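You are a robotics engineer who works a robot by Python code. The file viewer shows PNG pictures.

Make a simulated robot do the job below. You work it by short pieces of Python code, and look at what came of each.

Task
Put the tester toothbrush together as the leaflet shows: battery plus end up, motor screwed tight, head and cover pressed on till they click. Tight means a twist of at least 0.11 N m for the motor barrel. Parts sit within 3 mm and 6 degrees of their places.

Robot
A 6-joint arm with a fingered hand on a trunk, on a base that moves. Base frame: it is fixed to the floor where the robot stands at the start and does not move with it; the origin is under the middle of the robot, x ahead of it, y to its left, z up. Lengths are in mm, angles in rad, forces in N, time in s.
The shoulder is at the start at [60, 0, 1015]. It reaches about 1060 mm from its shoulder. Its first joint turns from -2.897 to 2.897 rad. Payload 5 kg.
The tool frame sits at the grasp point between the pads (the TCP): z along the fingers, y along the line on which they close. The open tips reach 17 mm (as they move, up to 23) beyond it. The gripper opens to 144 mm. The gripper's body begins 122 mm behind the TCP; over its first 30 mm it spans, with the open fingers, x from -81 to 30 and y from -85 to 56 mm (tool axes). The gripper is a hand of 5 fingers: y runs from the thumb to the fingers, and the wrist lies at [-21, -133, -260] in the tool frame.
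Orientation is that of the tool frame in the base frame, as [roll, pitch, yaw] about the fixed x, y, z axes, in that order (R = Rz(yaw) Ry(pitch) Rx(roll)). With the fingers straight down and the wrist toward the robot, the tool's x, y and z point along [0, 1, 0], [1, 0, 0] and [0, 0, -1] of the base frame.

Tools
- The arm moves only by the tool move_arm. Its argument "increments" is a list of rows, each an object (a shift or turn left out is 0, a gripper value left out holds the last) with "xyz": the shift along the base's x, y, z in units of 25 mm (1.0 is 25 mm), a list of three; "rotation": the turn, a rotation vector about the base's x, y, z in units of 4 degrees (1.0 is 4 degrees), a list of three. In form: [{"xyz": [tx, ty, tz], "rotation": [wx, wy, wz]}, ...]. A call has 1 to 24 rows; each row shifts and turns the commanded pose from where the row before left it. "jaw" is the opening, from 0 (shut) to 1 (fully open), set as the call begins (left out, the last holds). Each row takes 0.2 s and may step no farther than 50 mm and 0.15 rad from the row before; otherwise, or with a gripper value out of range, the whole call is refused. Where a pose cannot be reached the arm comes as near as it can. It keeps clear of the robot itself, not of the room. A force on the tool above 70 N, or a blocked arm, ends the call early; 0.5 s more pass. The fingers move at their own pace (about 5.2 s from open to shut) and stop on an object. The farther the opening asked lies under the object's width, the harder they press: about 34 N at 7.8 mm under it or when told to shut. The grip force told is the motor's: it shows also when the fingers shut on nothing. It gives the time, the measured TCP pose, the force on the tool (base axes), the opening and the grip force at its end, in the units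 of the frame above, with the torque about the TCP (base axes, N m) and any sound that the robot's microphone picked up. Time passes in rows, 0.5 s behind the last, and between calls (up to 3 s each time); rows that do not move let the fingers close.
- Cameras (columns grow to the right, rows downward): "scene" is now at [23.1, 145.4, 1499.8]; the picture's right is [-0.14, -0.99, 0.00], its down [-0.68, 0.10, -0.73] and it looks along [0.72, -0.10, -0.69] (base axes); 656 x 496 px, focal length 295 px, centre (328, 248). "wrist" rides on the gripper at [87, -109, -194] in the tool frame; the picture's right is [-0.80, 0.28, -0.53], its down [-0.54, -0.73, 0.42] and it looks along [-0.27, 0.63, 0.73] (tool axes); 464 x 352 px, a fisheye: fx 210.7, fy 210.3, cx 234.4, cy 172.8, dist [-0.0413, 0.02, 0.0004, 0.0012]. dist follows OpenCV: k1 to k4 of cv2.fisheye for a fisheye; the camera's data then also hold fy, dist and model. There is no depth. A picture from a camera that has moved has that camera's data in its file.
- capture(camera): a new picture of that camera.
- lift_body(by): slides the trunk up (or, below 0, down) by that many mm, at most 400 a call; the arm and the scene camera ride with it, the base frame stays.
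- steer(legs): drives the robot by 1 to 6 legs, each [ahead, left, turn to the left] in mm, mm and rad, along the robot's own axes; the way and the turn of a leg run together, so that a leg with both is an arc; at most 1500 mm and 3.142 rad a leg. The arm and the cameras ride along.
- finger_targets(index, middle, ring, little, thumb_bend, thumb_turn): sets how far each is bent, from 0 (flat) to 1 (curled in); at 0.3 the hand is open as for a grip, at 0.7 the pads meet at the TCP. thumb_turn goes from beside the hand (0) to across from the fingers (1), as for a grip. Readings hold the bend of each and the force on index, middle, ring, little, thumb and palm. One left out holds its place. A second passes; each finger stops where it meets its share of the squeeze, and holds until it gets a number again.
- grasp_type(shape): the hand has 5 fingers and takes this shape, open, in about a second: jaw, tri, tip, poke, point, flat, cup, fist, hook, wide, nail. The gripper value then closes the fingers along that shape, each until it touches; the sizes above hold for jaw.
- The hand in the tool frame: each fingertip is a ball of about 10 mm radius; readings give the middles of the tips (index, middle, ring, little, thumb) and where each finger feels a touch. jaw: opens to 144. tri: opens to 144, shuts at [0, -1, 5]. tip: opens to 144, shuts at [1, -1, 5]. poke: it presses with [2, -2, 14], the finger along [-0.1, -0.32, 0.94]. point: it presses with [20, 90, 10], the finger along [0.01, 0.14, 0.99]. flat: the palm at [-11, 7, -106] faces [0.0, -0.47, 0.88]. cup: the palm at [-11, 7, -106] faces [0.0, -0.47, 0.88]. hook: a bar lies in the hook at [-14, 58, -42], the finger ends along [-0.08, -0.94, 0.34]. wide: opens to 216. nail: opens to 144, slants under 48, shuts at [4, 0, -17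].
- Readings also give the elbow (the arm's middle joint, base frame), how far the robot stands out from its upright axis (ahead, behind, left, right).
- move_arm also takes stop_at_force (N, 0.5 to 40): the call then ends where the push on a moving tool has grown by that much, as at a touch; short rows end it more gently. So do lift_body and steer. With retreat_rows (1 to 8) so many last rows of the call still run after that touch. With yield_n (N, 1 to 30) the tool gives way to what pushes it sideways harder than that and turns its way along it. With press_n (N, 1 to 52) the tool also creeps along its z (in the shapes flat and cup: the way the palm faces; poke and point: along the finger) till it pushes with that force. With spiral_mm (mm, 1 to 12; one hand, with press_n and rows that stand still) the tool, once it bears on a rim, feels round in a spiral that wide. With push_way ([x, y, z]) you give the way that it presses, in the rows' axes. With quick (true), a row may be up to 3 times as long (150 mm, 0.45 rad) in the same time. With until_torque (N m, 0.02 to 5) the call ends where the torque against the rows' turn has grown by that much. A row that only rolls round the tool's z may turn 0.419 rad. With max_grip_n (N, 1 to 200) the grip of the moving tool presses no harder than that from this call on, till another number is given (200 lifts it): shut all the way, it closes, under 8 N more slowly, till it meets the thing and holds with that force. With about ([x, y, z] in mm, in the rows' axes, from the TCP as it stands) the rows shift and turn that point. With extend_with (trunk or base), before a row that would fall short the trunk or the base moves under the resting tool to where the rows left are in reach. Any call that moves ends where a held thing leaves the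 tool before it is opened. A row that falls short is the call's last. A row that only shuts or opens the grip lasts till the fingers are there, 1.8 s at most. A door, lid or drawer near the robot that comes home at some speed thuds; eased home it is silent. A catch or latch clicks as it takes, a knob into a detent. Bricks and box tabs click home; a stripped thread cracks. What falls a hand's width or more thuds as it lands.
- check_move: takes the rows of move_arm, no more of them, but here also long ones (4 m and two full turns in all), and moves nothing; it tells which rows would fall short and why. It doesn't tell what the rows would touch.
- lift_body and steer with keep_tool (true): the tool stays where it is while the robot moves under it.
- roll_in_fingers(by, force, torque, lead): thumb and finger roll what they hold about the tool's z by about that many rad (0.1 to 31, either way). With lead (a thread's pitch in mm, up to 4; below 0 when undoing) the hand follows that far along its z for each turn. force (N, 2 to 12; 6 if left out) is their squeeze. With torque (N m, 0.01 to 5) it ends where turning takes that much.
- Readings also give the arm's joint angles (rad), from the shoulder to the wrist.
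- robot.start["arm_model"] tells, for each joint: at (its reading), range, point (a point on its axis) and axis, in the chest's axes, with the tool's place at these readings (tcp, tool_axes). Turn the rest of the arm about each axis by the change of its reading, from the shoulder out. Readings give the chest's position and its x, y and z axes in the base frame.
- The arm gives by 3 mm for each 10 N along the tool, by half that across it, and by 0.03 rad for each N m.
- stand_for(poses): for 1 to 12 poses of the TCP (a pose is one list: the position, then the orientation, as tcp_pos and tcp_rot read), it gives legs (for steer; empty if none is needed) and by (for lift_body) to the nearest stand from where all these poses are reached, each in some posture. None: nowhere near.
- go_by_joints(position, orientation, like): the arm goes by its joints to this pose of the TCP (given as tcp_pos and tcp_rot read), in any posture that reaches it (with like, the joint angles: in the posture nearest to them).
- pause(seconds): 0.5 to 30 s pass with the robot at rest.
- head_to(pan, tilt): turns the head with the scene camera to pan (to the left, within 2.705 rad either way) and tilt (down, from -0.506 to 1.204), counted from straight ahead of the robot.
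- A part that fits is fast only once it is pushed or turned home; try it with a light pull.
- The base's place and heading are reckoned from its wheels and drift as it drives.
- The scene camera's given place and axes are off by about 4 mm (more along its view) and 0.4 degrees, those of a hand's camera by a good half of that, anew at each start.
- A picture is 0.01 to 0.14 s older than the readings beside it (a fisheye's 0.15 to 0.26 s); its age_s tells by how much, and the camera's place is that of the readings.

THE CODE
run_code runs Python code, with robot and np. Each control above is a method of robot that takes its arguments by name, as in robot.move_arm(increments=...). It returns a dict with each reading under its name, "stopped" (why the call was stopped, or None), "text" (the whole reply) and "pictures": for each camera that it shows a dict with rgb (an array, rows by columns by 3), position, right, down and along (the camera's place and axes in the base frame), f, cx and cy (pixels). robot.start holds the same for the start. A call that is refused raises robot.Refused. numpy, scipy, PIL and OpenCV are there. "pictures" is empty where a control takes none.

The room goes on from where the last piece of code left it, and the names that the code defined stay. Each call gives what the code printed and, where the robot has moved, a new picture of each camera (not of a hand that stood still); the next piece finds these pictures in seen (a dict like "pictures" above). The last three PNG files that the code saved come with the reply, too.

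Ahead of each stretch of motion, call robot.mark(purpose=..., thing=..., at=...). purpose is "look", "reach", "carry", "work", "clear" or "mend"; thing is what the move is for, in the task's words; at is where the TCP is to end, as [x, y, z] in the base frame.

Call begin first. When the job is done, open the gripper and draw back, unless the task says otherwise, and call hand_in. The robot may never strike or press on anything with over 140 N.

Request:
begin()

```text
The code runs in /workdir/runs/start0.
time_s: 0.0
tcp_pos: [497.1, 208.0, 1110.3]
tcp_rot: [-3.141, 0.0, 1.572]
wrist_force: [-0.5, 0.4, 0.6]
wrist_torque: [0.01, -0.03, 0.0]
opening: 143.7
gripper_force: 0.1
shape: jaw
bend: [0.3, 0.3, 0.3, 0.3, 0.3, 0.97]
finger forces: [0.0, 0.1, 0.0, 0.1, 0.0, 0.1]
fingertips: [[9.5, 80.7, 4.8], [-16.4, 82.3, 5.3], [-38.5, 82.9, -0.1], [-61.5, 79.5, -25.3], [0.1, -83.2, 3.8]]
joint angles: [-0.552, -0.271, 0.0, 1.929, -0.698, 1.115, 0.393]
elbow: [12.7, -30.0, 1365.5]
trunk travel left (down, up): [-424.0, 166.0]
robot x, y, heading: [2.1, -1.9, -0.007]
stands out: [604.0, 319.0, 319.0, 319.0]
chest position: [0.2, 0.8, 1015.5]
chest axes: [[1.0, 0.0, -0.0003], [0.0, 1.0, -0.0008], [0.0003, 0.0008, 1.0]]
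head pan, tilt: [-0.14, 0.757]
at 0 s; pictures: scene, wrist
```

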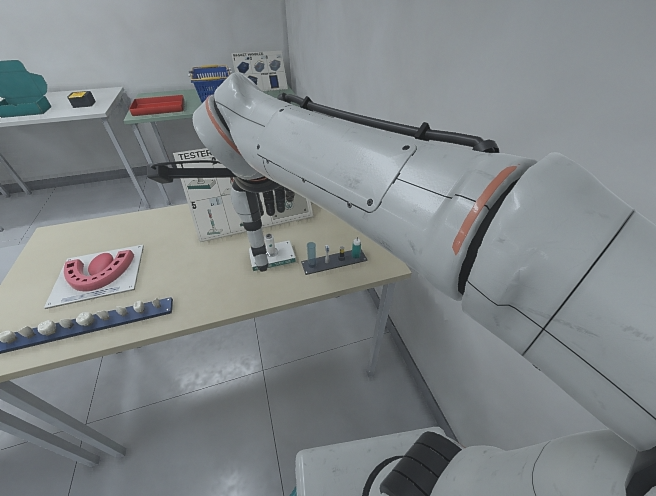

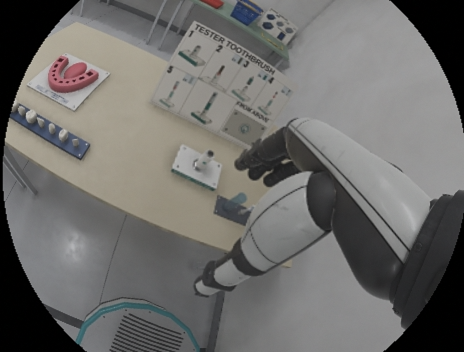

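```python
from PIL import Image
import cv2
print(robot.start.keys())
print(robot.start['arm_model'])
for k,p in robot.start['pictures'].items():
    print(k,{a:b for a,b in p.items() if a!='rgb'})
def crop(p,box,s,name):
    im=Image.fromarray(p['rgb']).crop(box)
    im=im.resize((im.width*s,im.height*s),Image.BICUBIC); im.save(name)
P=robot.start['pictures']
crop(P['scene'],(160,130,400,300),5,'a.png')
crop(P['wrist'],(140,10,310,230),5,'b.png')
```

```text
dict_keys(['stopped', 'text', 'time_s', 'tcp_pos', 'tcp_rot', 'wrist_force', 'wrist_torque', 'opening', 'gripper_force', 'shape', 'bend', 'finger forces', 'fingertips', 'joint angles', 'elbow', 'trunk travel left (down, up)', 'robot x, y, heading', 'stands out', 'chest position', 'chest axes', 'head pan, tilt', 'pictures', 'arm_model'])
{'at': [-0.551, -0.26983, 0.0, 1.92789, -0.69848, 1.11457, 0.39235], 'range': [[-2.86234, 2.86234], [-1.46608, 2.05949], [0.0, 0.0], [0.03491, 2.56563], [-2.86234, 2.86234], [-2.86234, 2.86234], [-3.00197, 3.00197]], 'point': [[59.7, -0.7, -171.4], [59.7, -0.8, 0.3], [35.5, -15.7, 102.5], [11.3, -30.7, 351.6], [125.7, 39.5, 379.2], [362.4, 185.1, 355.1], [404.6, 185.2, 299.2]], 'axis': [[0.0003, 0.0008, -1.0], [-0.5236, 0.852, 0.0005], [0.0, 0.0, 0.0], [-0.5236, 0.852, 0.0005], [0.8488, 0.5216, -0.0864], [0.0362, 0.8009, -0.5977], [0.6018, 0.0013, -0.7986]], 'slides': [False, False, False, False, False, False, False], 'tcp': [495.8, 206.8, 95.0], 'tool_axes': [[-0.0005, 1.0, 0.0013], [1.0, 0.0005, 0.0], [0.0, 0.0013, -1.0]]}
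scene {'position': array([  23.1,  145.4, 1499.8]), 'right': array([-1.390e-01, -9.903e-01,  8.000e-04]), 'down': array([-0.681 ,  0.095 , -0.7261]), 'along': array([ 0.719 , -0.1015, -0.6875]), 'f': 295.1, 'cx': 328.0, 'cy': 248.0, 'age_s': 0.019}
wrist {'position': array([ 387.7,  295.7, 1302.7]), 'right': array([ 0.284 , -0.7965,  0.5339]), 'down': array([-0.7255, -0.5426, -0.4234]), 'along': array([ 0.6269, -0.267 , -0.7319]), 'f': 210.7, 'cx': 234.4, 'cy': 172.8, 'fy': 210.3, 'dist': array([-0.0413,  0.02  ,  0.0004,  0.0012]), 'model': 'fisheye', 'age_s': 0.179}
at 0 s; pictures: a.png, b.png
```

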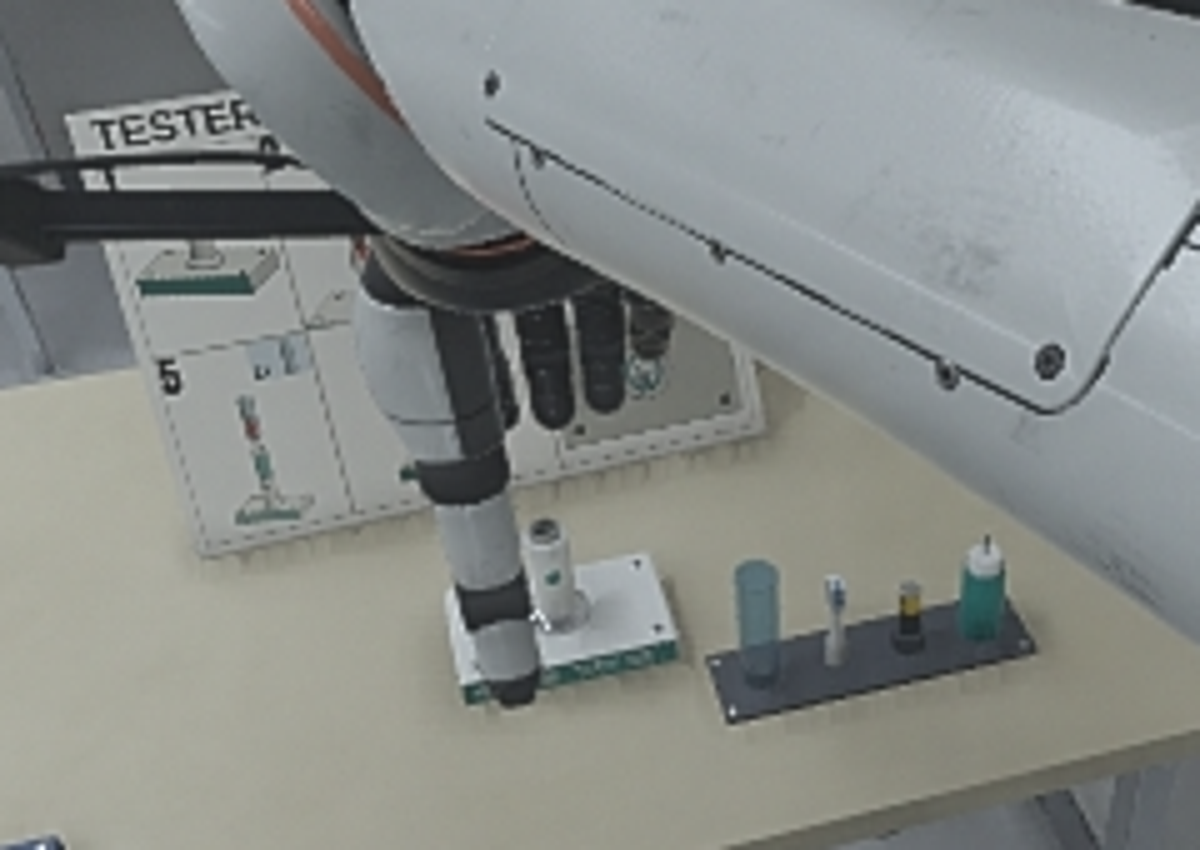

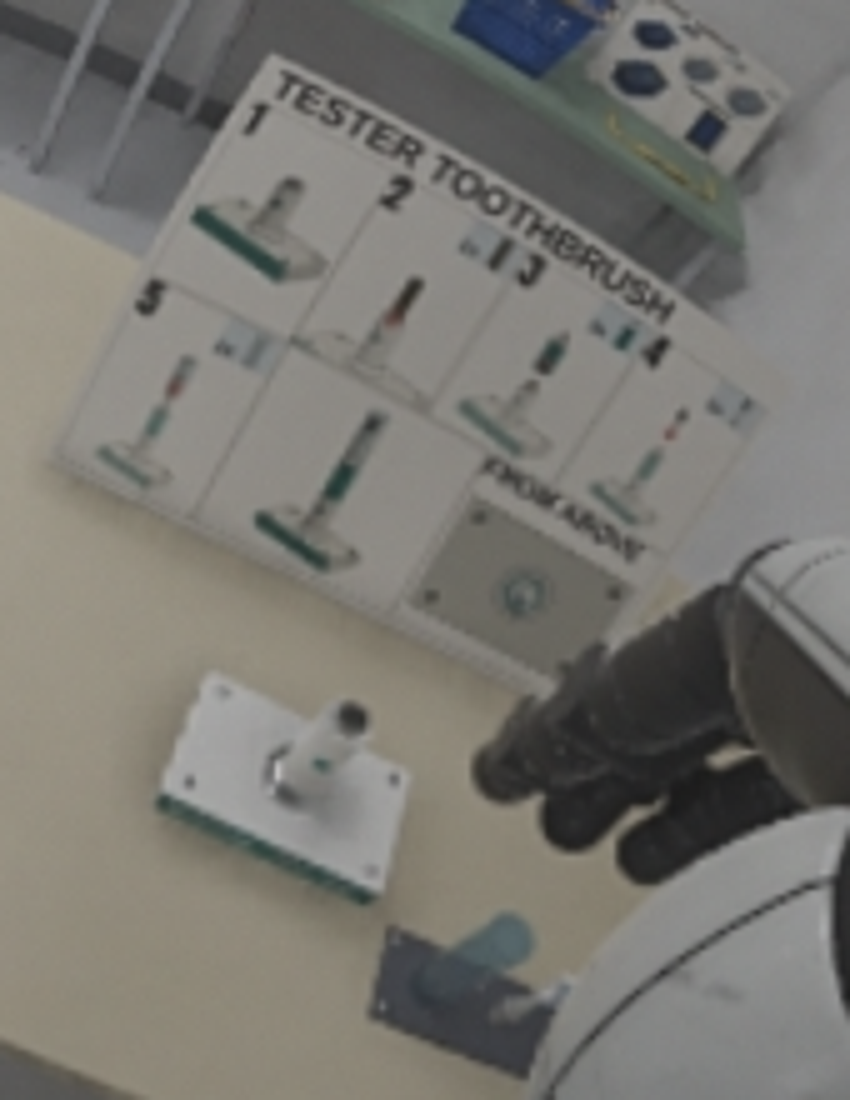

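```python
from scipy.spatial.transform import Rotation as Rot
from scipy.optimize import least_squares
np.set_printoptions(precision=3,suppress=True)
def axes(p): return np.array([p['right'],p['down'],p['along']],float)
def ray(p,u,v):
    if p.get('model')=='fisheye':
        x=(u-p['cx'])/p['f']; y=(v-p['cy'])/p['fy']; td=np.hypot(x,y); k=p['dist']; t=td
        for i in range(20):
            t=td/(1+k[0]*t**2+k[1]*t**4+k[2]*t**6+k[3]*t**8)
        d=np.array([np.sin(t)*x/max(td,1e-9),np.sin(t)*y/max(td,1e-9),np.cos(t)])
    else:
        d=np.array([(u-p['cx'])/p['f'],(v-p['cy'])/p['f'],1.]); d/=np.linalg.norm(d)
    return np.array(p['position'],float), axes(p).T@d
def proj(p,X):
    c=axes(p)@(np.array(X,float)-p['position'])
    if p.get('model')=='fisheye':
        r=np.hypot(c[0],c[1]); t=np.arctan2(r,c[2]); k=p['dist']; td=t*(1+k[0]*t**2+k[1]*t**4+k[2]*t**6+k[3]*t**8)
        return np.array([p['cx']+p['f']*td*c[0]/r,p['cy']+p['fy']*td*c[1]/r])
    return np.array([p['cx']+p['f']*c[0]/c[2],p['cy']+p['f']*c[1]/c[2]])
def tri(obs):
    A=np.zeros((3,3));b=np.zeros(3)
    for p,u,v in obs:
        o,d=ray(p,u,v); M=np.eye(3)-np.outer(d,d); A+=M;b+=M@o
    X=np.linalg.solve(A,b)
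    return X,[np.round(proj(p,X)-[u,v],2).tolist() for p,u,v in obs]
def onz(p,u,v,z):
    o,d=ray(p,u,v); return o+d*(z-o[2])/d[2]
S0=P['scene'];W0=P['wrist']
s=lambda x,y:(S0,160+x/5,130+y/5)
w=lambda x,y:(W0,140+x/5,10+y/5)
for n,a,b in [('handle top',s(545,530),w(352,718)),('cover top',s(757,572),w(510,935)),('base scr FR',s(637,563),w(394,778)),('base scr NR',s(658,629),w(371,870)),('tray FL',s(716,662),w(394,938)),('tray NL',s(732,712),w(382,1006)),('leaf TL',s(67,116),w(274,54)),('leaf BL',s(200,556),w(50,462))]:
    print(n,tri([a,b]))
```

```text
handle top (array([743.605, 229.474, 891.753]), [[0.49, -1.1], [-1.3, 0.61]])
cover top (array([685.45 , 102.577, 890.345]), [[0.15, -0.53], [-0.53, 0.34]])
base scr FR (array([786.633, 177.069, 818.506]), [[0.43, -1.08], [-1.15, 0.59]])
base scr NR (array([722.37 , 165.88 , 816.094]), [[0.52, -1.06], [-1.21, 0.53]])
tray FL (array([703.973, 130.614, 797.629]), [[0.39, -0.83], [-0.92, 0.42]])
tray NL (array([659.358, 123.069, 798.061]), [[0.65, -1.19], [-1.39, 0.55]])
leaf TL (array([ 844.839,  456.513, 1128.737]), [[1.46, 0.36], [-0.91, -1.15]])
leaf BL (array([874.613, 487.05 , 784.924]), [[1.77, -1.03], [-1.99, -0.19]])
at 0 s; pictures: none, as the robot has not moved
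```

```python
for n,u,v,z in [('edge L',0,376,793),('edge R',410,272,793),('cover foot',160+760/5,130+678/5,798),('head foot',160+835/5,130+660/5,798),('bat foot',160+908/5,130+645/5,798),('motor foot',160+980/5,130+630/5,798)]:
    print(n,onz(S0,u,v,z))
def height(p,u,v,xy):
    o,d=ray(p,u,v); t=((np.array(xy)-o[:2])@d[:2])/(d[:2]@d[:2]); return o+d*t
for n,f,t in [('head',(835,660),(835,577)),('bat',(908,645),(910,586)),('motor',(980,630),(987,537)),('motor sh',(980,630),(985,556))]:
    F=onz(*s(*f),798); print(n,height(*s(*t),F[:2]))
yaw=np.pi/2+np.radians(9.5)
print(robot.stand_for(poses=[[744,229,900,np.pi,0,yaw],[744,229,1130,np.pi,0,yaw],[705,-50,850,np.pi,0,yaw],[744,229,950,np.pi,0,yaw-0.8],[744,229,950,np.pi,0,yaw+0.8]])['text'])
Image.fromarray(S0['rgb']).resize((1312,992),Image.BICUBIC).save('a.png')
crop(S0,(295,228,375,280),14,'b.png')
```

```text
edge L [430.351 878.319 793.   ]
edge R [ 614.988 -204.008  793.   ]
cover foot [681.758 104.934 798.   ]
head foot [691.084  54.376 798.   ]
bat foot [698.067   4.36  798.   ]
motor foot [705.29  -46.039 798.   ]
head [691.069  54.264 872.68 ]
bat [698.163   4.822 851.917]
motor [705.574 -45.021 881.189]
motor sh [705.616 -44.87  864.938]
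legs: [[75.0, 0.0, 0.0]]
by: 100.0
at 0 s; pictures: scene, wrist, a.png, b.png
```

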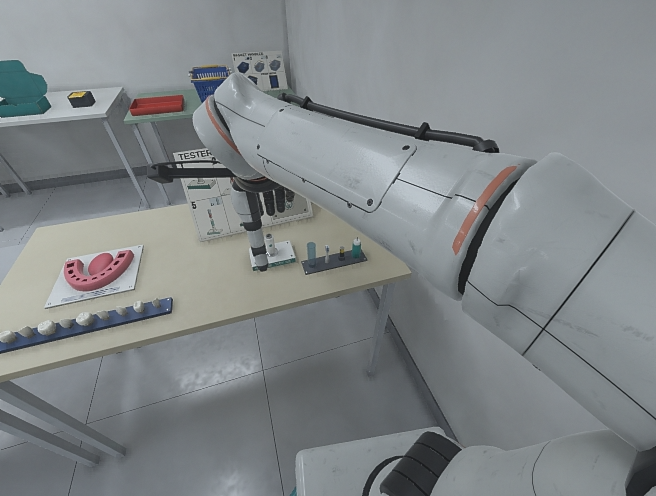

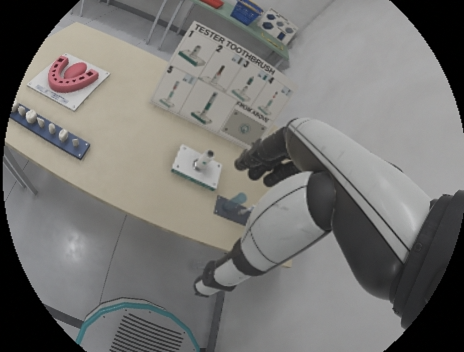

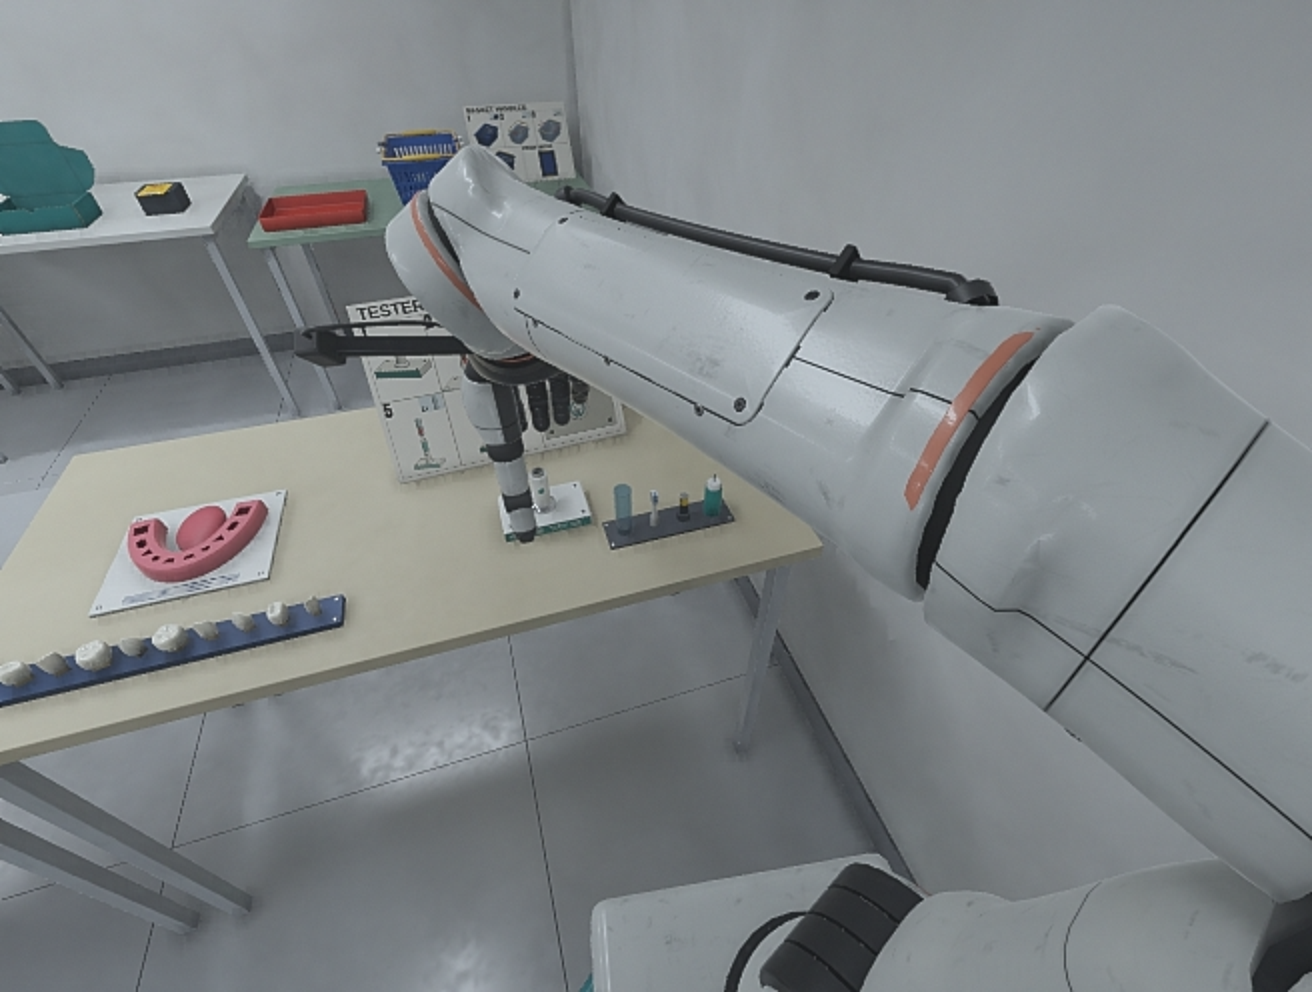

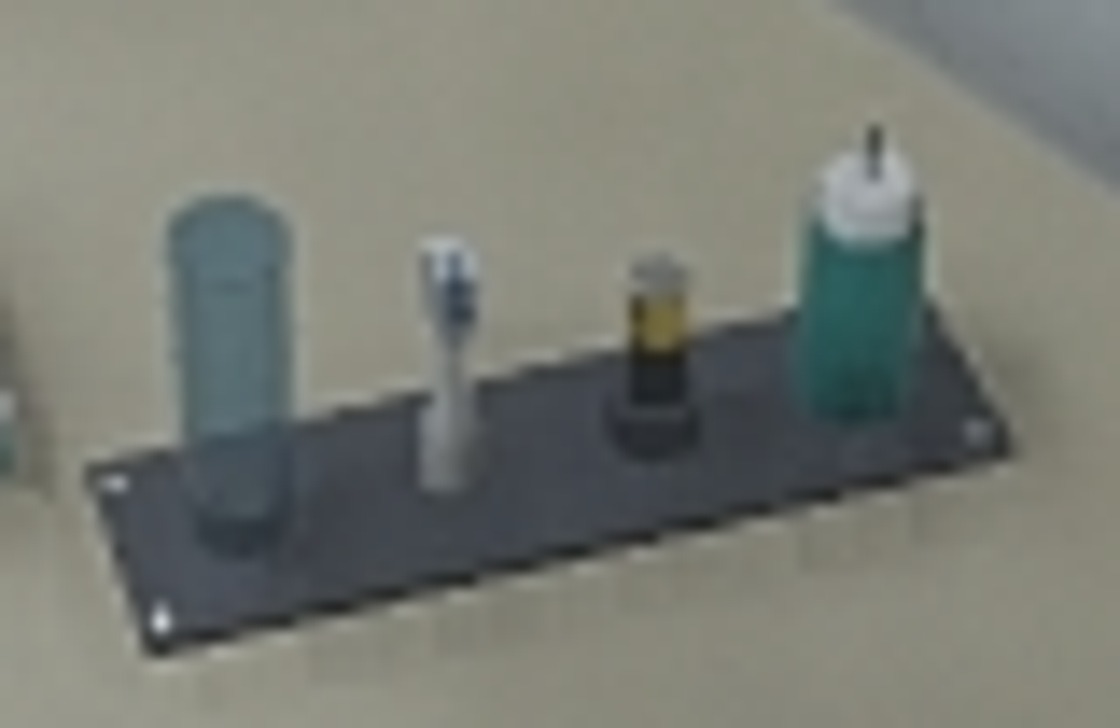

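```python
AM=robot.start['arm_model']; q0=np.array(AM['at']); rng=np.array(AM['range'])
def fk(q):
    p=np.array(AM['tcp'],float); R=np.array(AM['tool_axes'],float).T
    for i in range(6,-1,-1):
        a=np.array(AM['axis'][i]); 
        if np.linalg.norm(a)<.5: continue
        r=Rot.from_rotvec(a/np.linalg.norm(a)*(q[i]-q0[i])).as_matrix(); c=np.array(AM['point'][i])
        p=c+r@(p-c); R=r@R
    return p,R
def Rdown(deg): return Rot.from_euler('xyz',[np.pi,0,np.pi/2+np.radians(deg)]).as_matrix()
idx=[0,1,3,4,5,6]
def ik(p,R,chest,qs=None):
    qs=q0 if qs is None else qs
    def f(x):
        q=np.zeros(7);q[idx]=x; a,b=fk(q)
        return np.r_[a+chest-p,300*Rot.from_matrix(b@R.T).as_rotvec()]
    r=least_squares(f,qs[idx],bounds=(rng[idx,0],rng[idx,1])); q=np.zeros(7);q[idx]=r.x
    return q,round(float(np.linalg.norm(r.fun)),1)
for ch in [(0,0,1015),(150,0,1015),(150,30,915),(200,40,915)]:
    print(ch)
    for p,y in [((744,229,900),9.5),((744,229,1080),9.5),((705,-46,845),9.5),((744,229,940),-35),((744,229,940),55),((744,229,1000),-80),((744,229,1000),100)]:
        print('  ',p,y,*ik(np.array(p),Rdown(y),np.array(ch)))
print('wall',onz(S0,735/2,583/2,0),onz(S0,895/2,875/2,0))
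print('leg',onz(S0,741/2,750/2,0))
```

```text
(0, 0, 1015)
   (744, 229, 900) 9.5 [-0.324  0.495  0.     1.539 -0.35   0.553  0.172] 0.0
   (744, 229, 1080) 9.5 [-0.324  0.404  0.     1.226 -0.398  1.024 -0.067] 0.0
   (705, -46, 845) 9.5 [ 0.169  0.407  0.     1.821  0.5    0.41  -0.949] 0.0
   (744, 229, 940) -35 [-0.474  0.592  0.     1.287 -1.003  1.218  1.033] 0.0
   (744, 229, 940) 55 [-0.172  0.598  0.     1.278  0.319  1.017 -1.357] 0.0
   (744, 229, 1000) -80 [-0.51   1.138  0.     0.205 -1.672  2.535  0.69 ] 3.7
   (744, 229, 1000) 100 [-0.139  1.138  0.     0.205 -0.115  2.198 -2.238] 5.3
(150, 0, 1015)
   (744, 229, 900) 9.5 [-0.431  0.137  0.     2.037 -0.558  0.432  0.525] 0.0
   (744, 229, 1080) 9.5 [-0.431 -0.008  0.     1.745 -0.468  0.919  0.131] 0.0
   (705, -46, 845) 9.5 [ 0.235  0.056  0.     2.296  0.837  0.344 -1.316] 0.0
   (744, 229, 940) -35 [-0.611  0.235  0.     1.805 -1.059  1.168  1.284] 0.0
   (744, 229, 940) 55 [-0.225  0.192  0.     1.861  0.465  0.814 -1.389] 0.0
   (744, 229, 1000) -80 [-0.63   0.48   0.     1.311 -1.254  2.034  1.386] 0.0
   (744, 229, 1000) 100 [-0.175  0.42   0.     1.397  0.166  1.644 -2.214] 0.0
(150, 30, 915)
   (744, 229, 900) 9.5 [-0.369 -0.002  0.     1.937 -0.397  0.677  0.175] 0.0
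   (744, 229, 1080) 9.5 [-0.369 -0.027  0.     1.522 -0.471  1.192 -0.088] 0.0
   (705, -46, 845) 9.5 [ 0.311 -0.086  0.     2.167  0.402  0.629 -1.048] 0.0
   (744, 229, 940) -35 [-0.56   0.117  0.     1.701 -1.036  1.34   1.022] 0.0
   (744, 229, 940) 55 [-0.164  0.101  0.     1.72   0.279  1.078 -1.345] 0.0
   (744, 229, 1000) -80 [-0.589  0.418  0.     1.158 -1.432  2.282  1.083] 0.0
   (744, 229, 1000) 100 [-0.125  0.395  0.     1.19   0.015  1.938 -2.248] 0.0
(200, 40, 915)
   (744, 229, 900) 9.5 [-0.391 -0.142  0.     2.081 -0.422  0.678  0.214] 0.0
   (744, 229, 1080) 9.5 [-0.391 -0.168  0.     1.665 -0.487  1.195 -0.063] 0.0
   (705, -46, 845) 9.5 [ 0.383 -0.211  0.     2.287  0.434  0.674 -1.155] 0.0
   (744, 229, 940) -35 [-0.601 -0.014  0.     1.85  -1.049  1.353  1.064] 0.0
   (744, 229, 940) 55 [-0.16  -0.041  0.     1.878  0.292  1.063 -1.356] 0.0
   (744, 229, 1000) -80 [-0.625  0.267  0.     1.366 -1.387  2.236  1.175] 0.0
   (744, 229, 1000) 100 [-0.118  0.234  0.     1.408  0.044  1.879 -2.259] 0.0
wall [1155.861 -270.035    0.   ] [ 316.189 -428.692    0.   ]
leg [ 631.954 -159.455    0.   ]
at 0 s; pictures: none, as the robot has not moved
```

```python
def show(r,keys=('stopped','time_s','tcp_pos','tcp_rot','wrist_force','wrist_torque','opening','gripper_force','finger forces','fingertips')):
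    for k in keys: print(k,r.get(k))
    for k in r:
        if k not in robot.start and k not in keys: print('*',k,r[k])
robot.mark(purpose='reach',thing='battery',at=[677,238,960])
r=robot.lift_body(by=-150); show(r)
if not r['stopped']:
    r=robot.steer(legs=[[180,30,0]]); print(r['text'])
```

```text
stopped None
time_s 2.4
tcp_pos [497.2, 207.1, 960.4]
tcp_rot [-3.14, 0.0, 1.572]
wrist_force [0.6, -1.2, -0.8]
wrist_torque [-0.01, 0.03, 0.0]
opening 143.7
gripper_force 0.0
finger forces [0.0, 0.0, 0.0, 0.1, 0.1, 0.1]
fingertips [[9.5, 80.7, 4.8], [-16.4, 82.3, 5.3], [-38.5, 82.9, -0.1], [-61.5, 79.5, -25.3], [0.1, -83.2, 3.8]]
time_s: 4.2
tcp_pos: [676.0, 239.1, 960.5]
tcp_rot: [-3.14, 0.002, 1.572]
wrist_force: [-0.4, -0.7, -1.0]
wrist_torque: [-0.03, 0.03, -0.04]
opening: 144.0
gripper_force: 0.0
shape: jaw
bend: [0.3, 0.3, 0.3, 0.3, 0.3, 0.97]
finger forces: [0.1, 0.0, 0.0, 0.0, 0.0, 0.0]
fingertips: [[9.5, 80.7, 4.8], [-16.4, 82.3, 5.3], [-38.5, 82.9, -0.1], [-61.5, 79.5, -25.3], [0.1, -83.2, 3.8]]
joint angles: [-0.552, -0.269, 0.0, 1.929, -0.698, 1.115, 0.391]
elbow: [193.0, 0.7, 1216.2]
trunk travel left (down, up): [-275.0, 315.0]
robot x, y, heading: [177.1, 28.0, -0.001]
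stands out: [604.0, 319.0, 319.0, 319.0]
chest position: [180.2, 31.5, 864.7]
chest axes: [[1.0, -0.0002, -0.0004], [0.0002, 1.0, -0.0008], [0.0004, 0.0008, 1.0]]
head pan, tilt: [-0.14, 0.757]
at 4 s; pictures: scene, wrist
```

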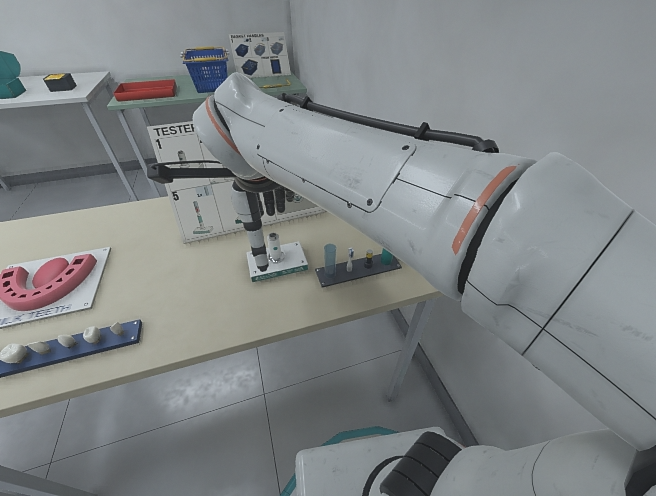

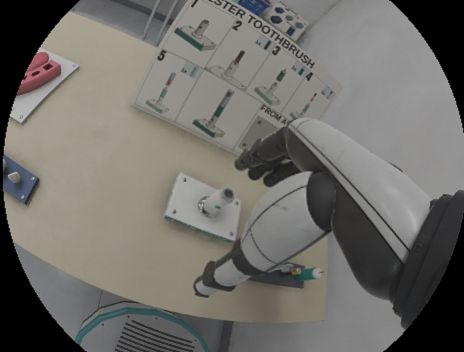

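```python
S1=seen['scene'];W1=seen['wrist'];R1=r
def stack(cam,n=8):
    ps=[robot.capture(camera=cam)['pictures'][cam] for i in range(n)]
    p=dict(ps[-1]); p['f32']=np.mean([q['rgb'].astype(np.float32) for q in ps],0); p['rgb']=np.clip(p['f32']+.5,0,255).astype(np.uint8)
    return p
def projN(p,X):
    X=np.asarray(X,float); c=(X-p['position'])@axes(p).T
    if p.get('model')=='fisheye':
        r=np.hypot(c[...,0],c[...,1])+1e-9; t=np.arctan2(r,c[...,2]); k=p['dist']; td=t*(1+k[0]*t**2+k[1]*t**4+k[2]*t**6+k[3]*t**8)
        return np.stack([p['cx']+p['f']*td*c[...,0]/r,p['cy']+p['fy']*td*c[...,1]/r],-1)
    return np.stack([p['cx']+p['f']*c[...,0]/c[...,2],p['cy']+p['f']*c[...,1]/c[...,2]],-1)
def sample(p,X):
    uv=(projN(p,X)-0.5).astype(np.float32)
    return cv2.remap(p.get('f32',p['rgb'].astype(np.float32)),uv[...,0],uv[...,1],cv2.INTER_CUBIC)
def norm(im,lo=0.5,hi=99.7):
    a,b=np.percentile(im,[lo,hi]); return np.clip((im-a)/(b-a)*255,0,255).astype(np.uint8)
def plane(p,C,ex,ey,w,h,s):
    a=(np.arange(int(w*s))+.5)/s-w/2; b=h/2-(np.arange(int(h*s))+.5)/s
    return sample(p,np.array(C,float)+a[None,:,None]*np.array(ex)+b[:,None,None]*np.array(ey))
ex=np.array([np.sin(.168),-np.cos(.168),0])
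Image.fromarray(norm(plane(W1,[895,270,960],ex,[0,0,1],480,400,2.8))).save('a.png')
crop(W1,(150,160,340,300),6,'b.png')
crop(S1,(240,220,410,295),8,'c.png')
```

```text
at 4 s; pictures: a.png, b.png, c.png
```

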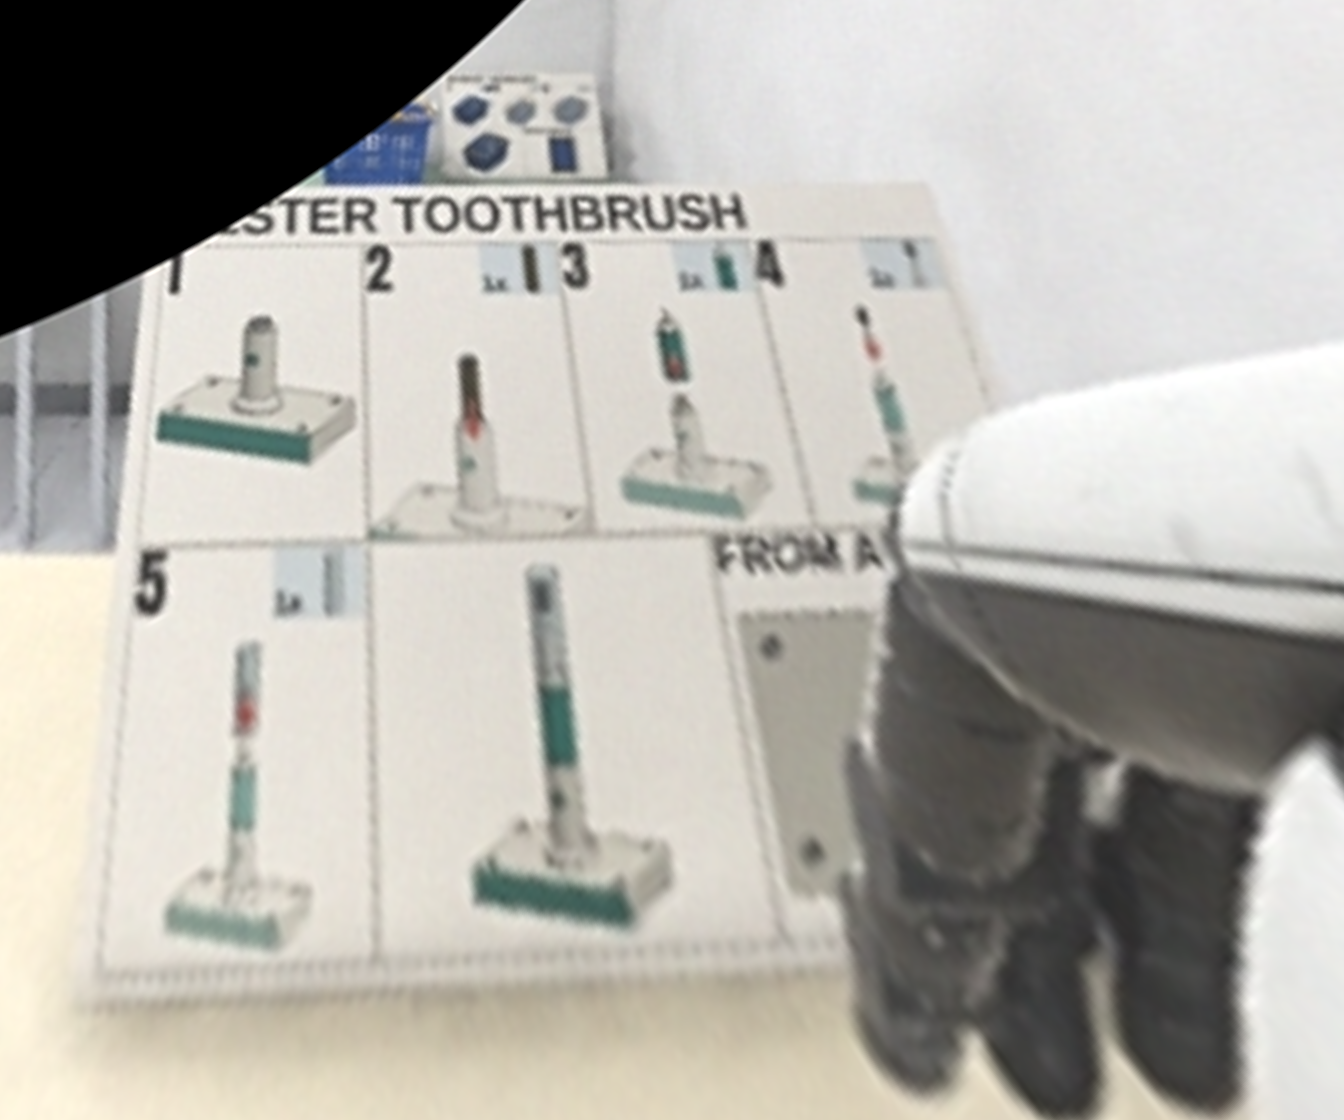

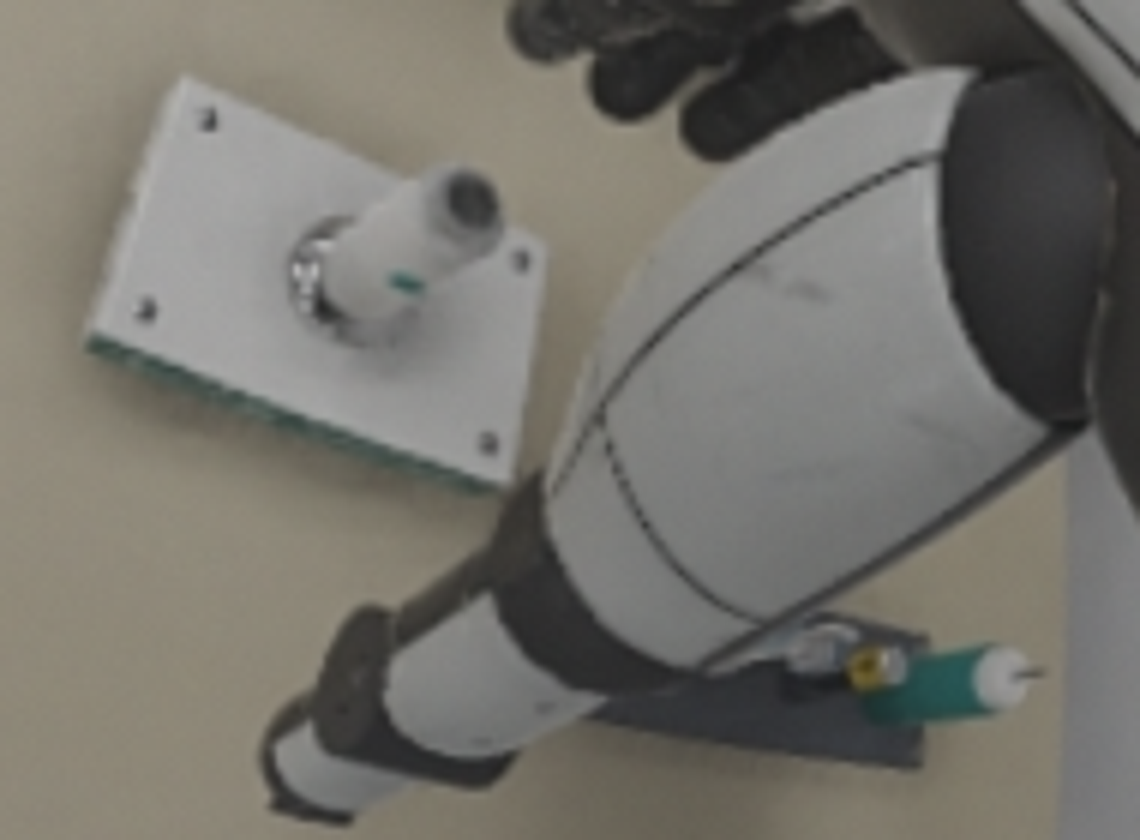

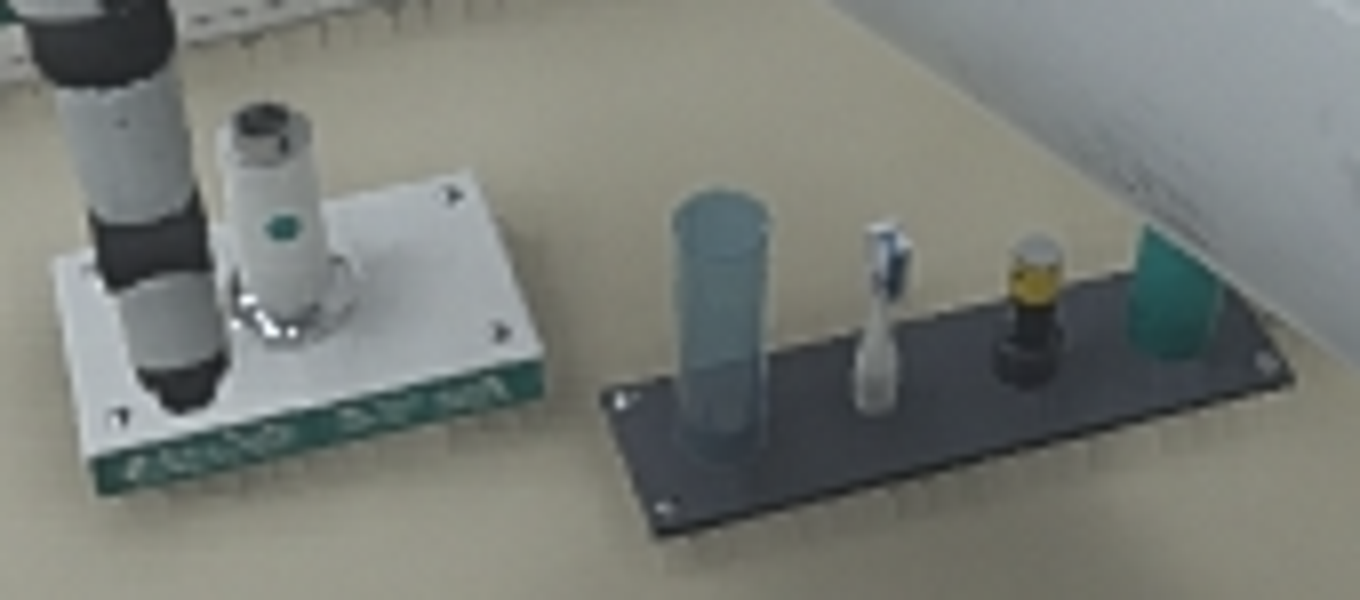

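```python
s=lambda x,y:(S1,240+x/8,220+y/8)
w=lambda x,y:(W1,150+x/6,160+y/6)
for n,a,b in [('handle top',s(262,120),w(470,198)),('button',s(283,227),w(404,282)),('scr FR',s(450,193),w(520,259)),('scr NR',s(498,330),w(487,442)),('scr NL',s(118,417),w(145,309)),('bat top',s(1037,251),w(893,664))]:
    print(n,tri([a,b]))
W1=stack('wrist');S1=stack('scene')
robot.mark(purpose='reach',thing='battery',at=[698,5,845])
r=robot.grasp_type(shape='tip'); print(r['text'])
```

```text
handle top (array([745.856, 230.424, 892.335]), [[0.46, -0.79], [-1.28, 0.47]])
button (array([731.631, 228.001, 861.449]), [[0.51, -0.73], [-1.21, 0.35]])
scr FR (array([787.347, 177.704, 818.147]), [[0.37, -0.68], [-0.93, 0.36]])
scr NR (array([722.243, 166.769, 817.233]), [[0.38, -0.58], [-0.85, 0.27]])
scr NL (array([704.247, 282.634, 815.011]), [[0.94, -0.82], [-1.65, 0.14]])
bat top (array([700.334,   2.516, 850.558]), [[0.22, -0.53], [-0.57, 0.28]])
time_s: 5.1
tcp_pos: [676.0, 239.2, 960.8]
tcp_rot: [-3.141, 0.002, 1.572]
wrist_force: [0.4, 0.4, 0.6]
wrist_torque: [-0.04, 0.01, 0.0]
opening: 140.2
gripper_force: 0.1
shape: tip
bend: [0.32, 0.92, 0.92, 0.92, 0.31, 0.97]
finger forces: [0.0, 0.0, 0.0, 0.0, 0.1, 0.0]
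fingertips: [[1.1, 76.2, 6.4], [-13.3, -5.4, -65.0], [-35.6, -10.9, -72.4], [-51.7, -14.5, -79.6], [0.1, -83.2, 3.8]]
joint angles: [-0.552, -0.269, 0.0, 1.927, -0.702, 1.117, 0.394]
elbow: [193.0, 0.7, 1216.2]
trunk travel left (down, up): [-275.0, 315.0]
robot x, y, heading: [177.2, 28.1, -0.001]
stands out: [586.0, 319.0, 319.0, 319.0]
chest position: [180.2, 31.5, 864.7]
chest axes: [[1.0, -0.0001, -0.0003], [0.0001, 1.0, -0.0008], [0.0003, 0.0008, 1.0]]
head pan, tilt: [-0.14, 0.757]
at 5 s; pictures: scene, wrist
```

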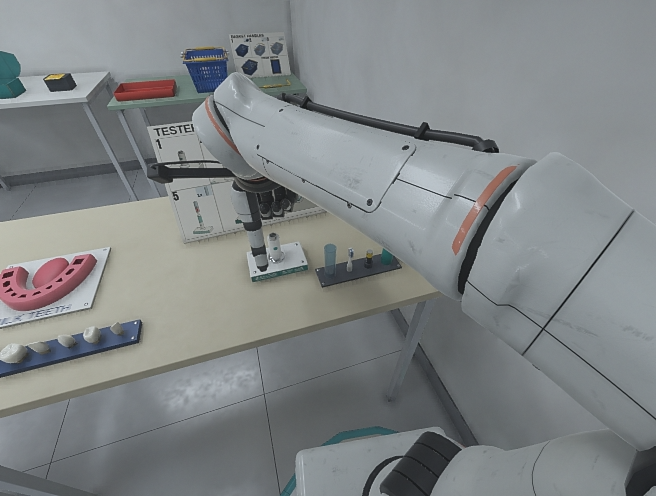

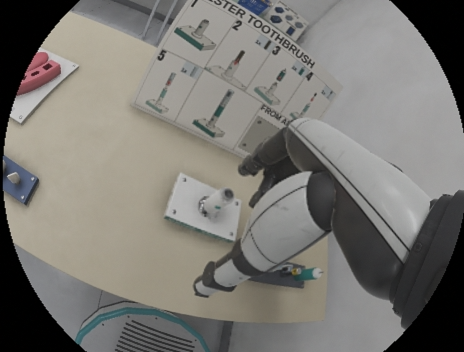

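```python
last=r
def pose(r=None):
    r=r or last
    return np.array(r['tcp_pos'],float),Rot.from_euler('xyz',r['tcp_rot']).as_matrix()
def rows_to(p1,R1=None,n=8,via=None,start=None,ease=True):
    p0,R0=start or pose(); p1=np.array(p1,float)
    rv=np.zeros(3) if R1 is None else Rot.from_matrix(R1@R0.T).as_rotvec()
    t=np.linspace(0,1,n+1)
    if ease: t=0.35*t+0.65*(3*t**2-2*t**3)
    C=[p0]+[np.array(v,float) for v in (via or [])]+[p1]
    from math import comb
    m=len(C)-1
    pts=sum(comb(m,i)*((1-t)**(m-i)*t**i)[:,None]*C[i] for i in range(m+1))
    return [{'xyz':((pts[i+1]-pts[i])/25).tolist(),'rotation':(np.degrees(rv)*(t[i+1]-t[i])/4).tolist()} for i in range(n)]
def mv(rows,**k):
    global last
    last=robot.move_arm(increments=rows,**k); show(last); return last
rows=rows_to([699,3,905],Rdown(-30),n=14,via=[[695,30,965]])
print(robot.check_move(increments=rows)['text'])
r=mv(rows,jaw=36/144)
```

```text
every row is in reach
fingertips at the last pose, as now bent (base frame): [[765.0, -35.0, 898.0], [687.0, -7.0, 969.0], [671.0, -24.0, 976.0], [660.0, -36.0, 984.0], [627.0, 43.0, 901.0]]
stopped None
time_s 8.4
tcp_pos [698.6, 2.3, 902.8]
tcp_rot [-3.141, 0.001, 1.051]
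wrist_force [-0.2, 0.5, 0.4]
wrist_torque [-0.04, 0.03, 0.01]
opening 34.1
gripper_force 0.0
finger forces [0.1, 0.0, 0.0, 0.0, 0.0, 0.0]
fingertips [[1.4, 26.7, 6.0], [-13.4, -5.3, -67.7], [-34.9, -9.9, -77.3], [-51.9, -12.9, -88.6], [-0.4, -29.9, 5.3]]
* joints allow a turn about the tool's z of [2.269, -2.443]
at 8 s; pictures: scene, wrist
```

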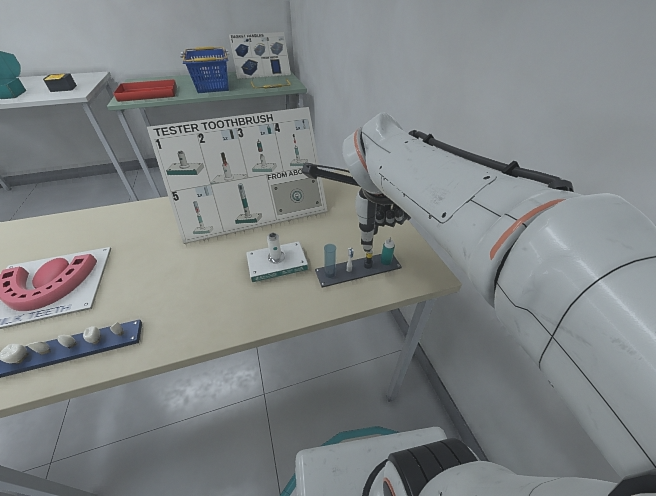

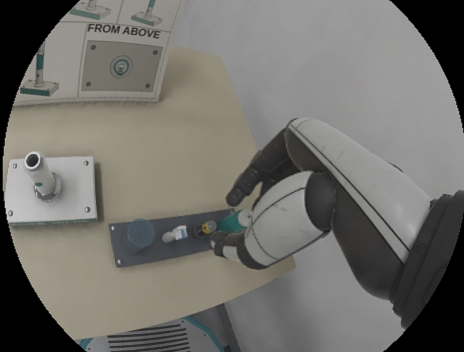

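```python
W2=stack('wrist');S2=stack('scene');R2=last
crop(W2,(70,20,170,110),10,'a.png')
crop(W2,(100,185,260,275),9,'b.png')
crop(W2,(0,140,110,235),10,'c.png')
print({k:v for k,v in W2.items() if k not in('rgb','f32')})
c=robot.capture(camera='wrist'); print(c['text']); print(np.abs(c['pictures']['wrist']['rgb']-W2['f32']).mean())
```

```text
{'position': array([ 648.3,  131.9, 1096.5]), 'right': array([-0.152, -0.831,  0.535]), 'down': array([-0.899, -0.109, -0.424]), 'along': array([ 0.41 , -0.546, -0.731]), 'f': 210.7, 'cx': 234.4, 'cy': 172.8, 'fy': 210.3, 'dist': array([-0.041,  0.02 ,  0.   ,  0.001]), 'model': 'fisheye', 'age_s': 0.196}
taken
1.817565
at 8 s; pictures: a.png, b.png, c.png
```

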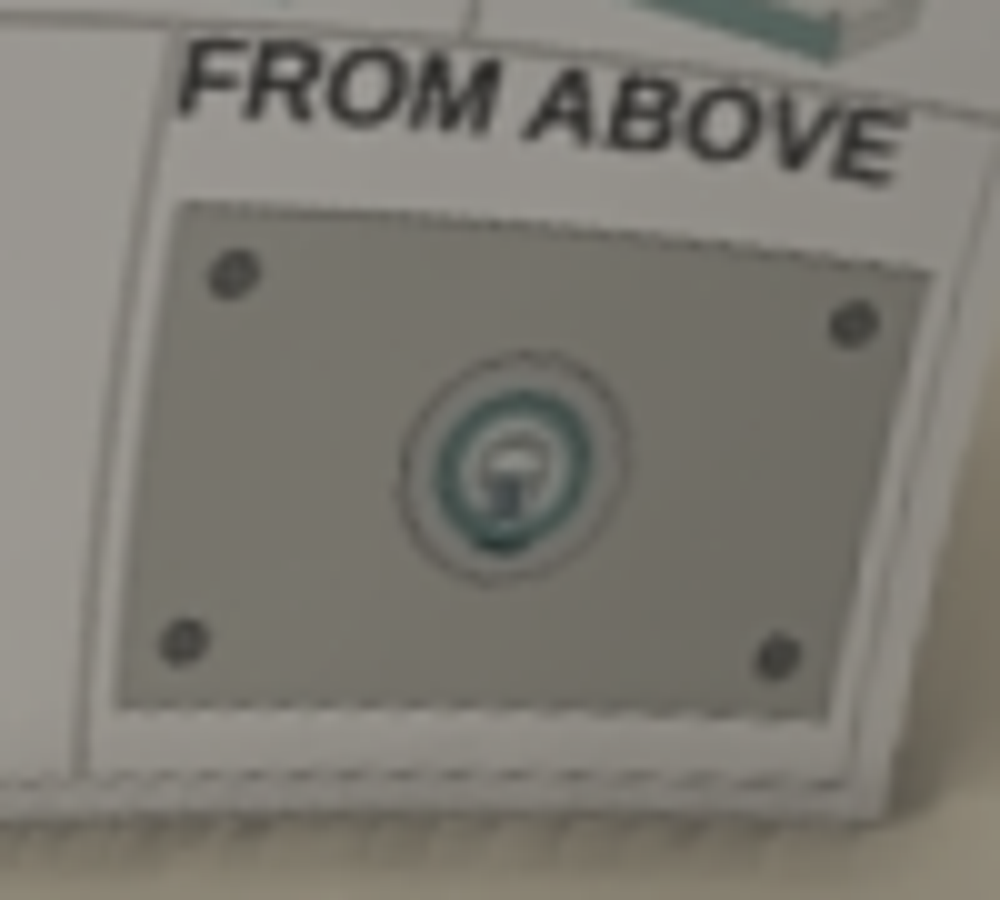

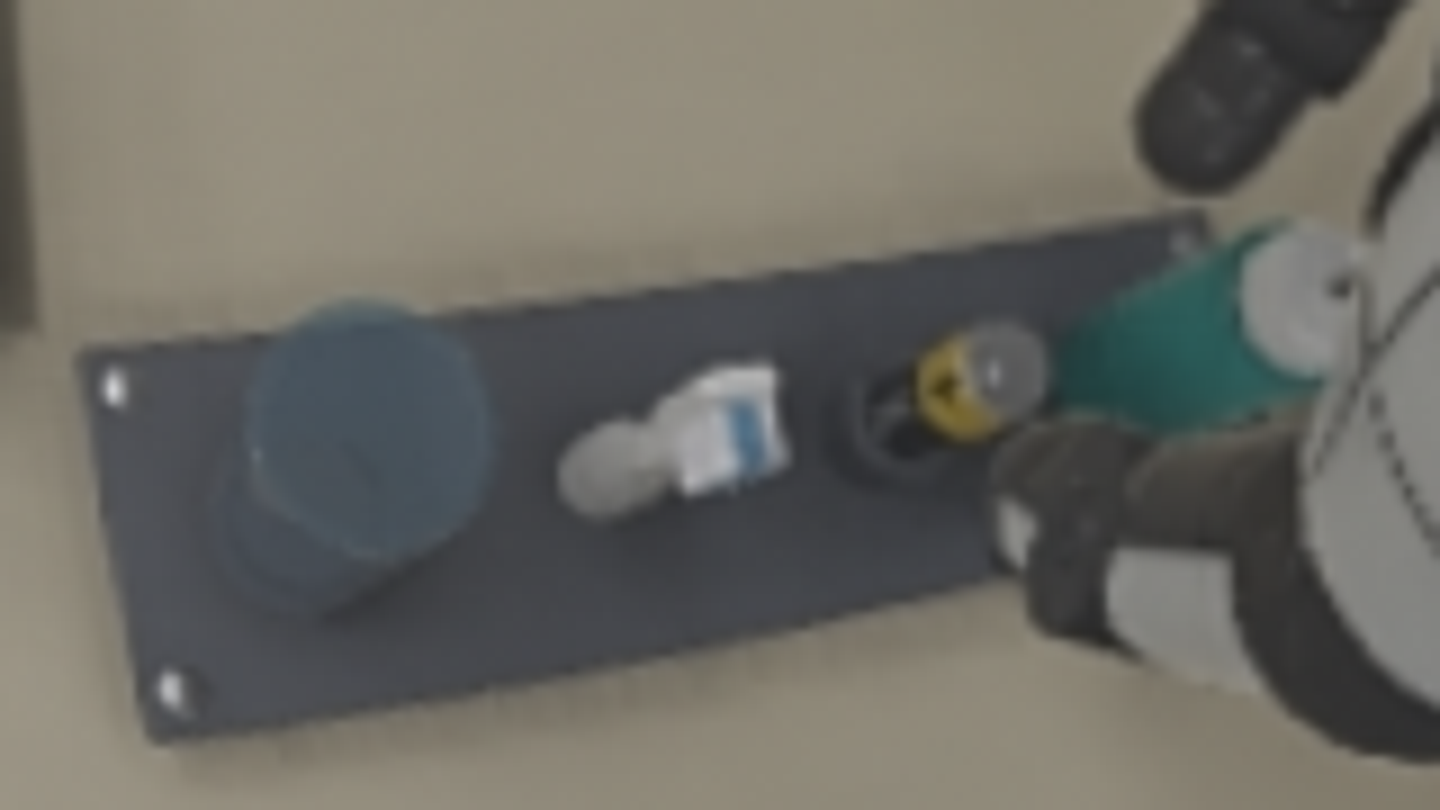

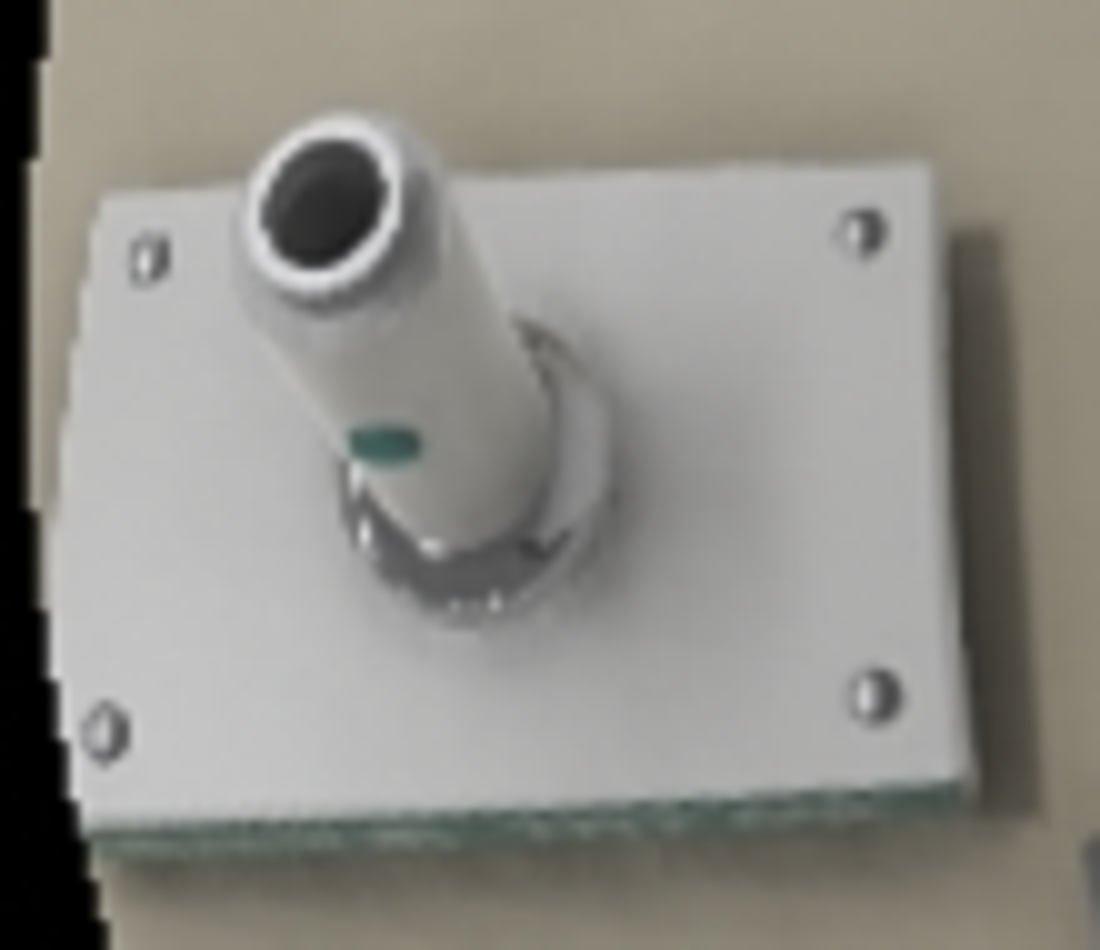

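```python
def cropn(p,box,s,name=None,lo=0.2,hi=99.9):
    im=p.get('f32',p['rgb'].astype(np.float32))
    x0,y0,x1,y1=box
    u=(x0+(np.arange((x1-x0)*s)+.5)/s-.5).astype(np.float32); v=(y0+(np.arange((y1-y0)*s)+.5)/s-.5).astype(np.float32)
    U,V=np.meshgrid(u,v); o=norm(cv2.remap(im,U,V,cv2.INTER_CUBIC),lo,hi)
    if name: Image.fromarray(o).save(name)
    return o
cropn(W1,(155,165,255,250),10,'a.png')
cropn(W1,(245,250,335,300),10,'b.png')
cropn(S2,(240,220,410,295),8,'c.png');
```

```text
at 8 s; pictures: a.png, b.png, c.png
```

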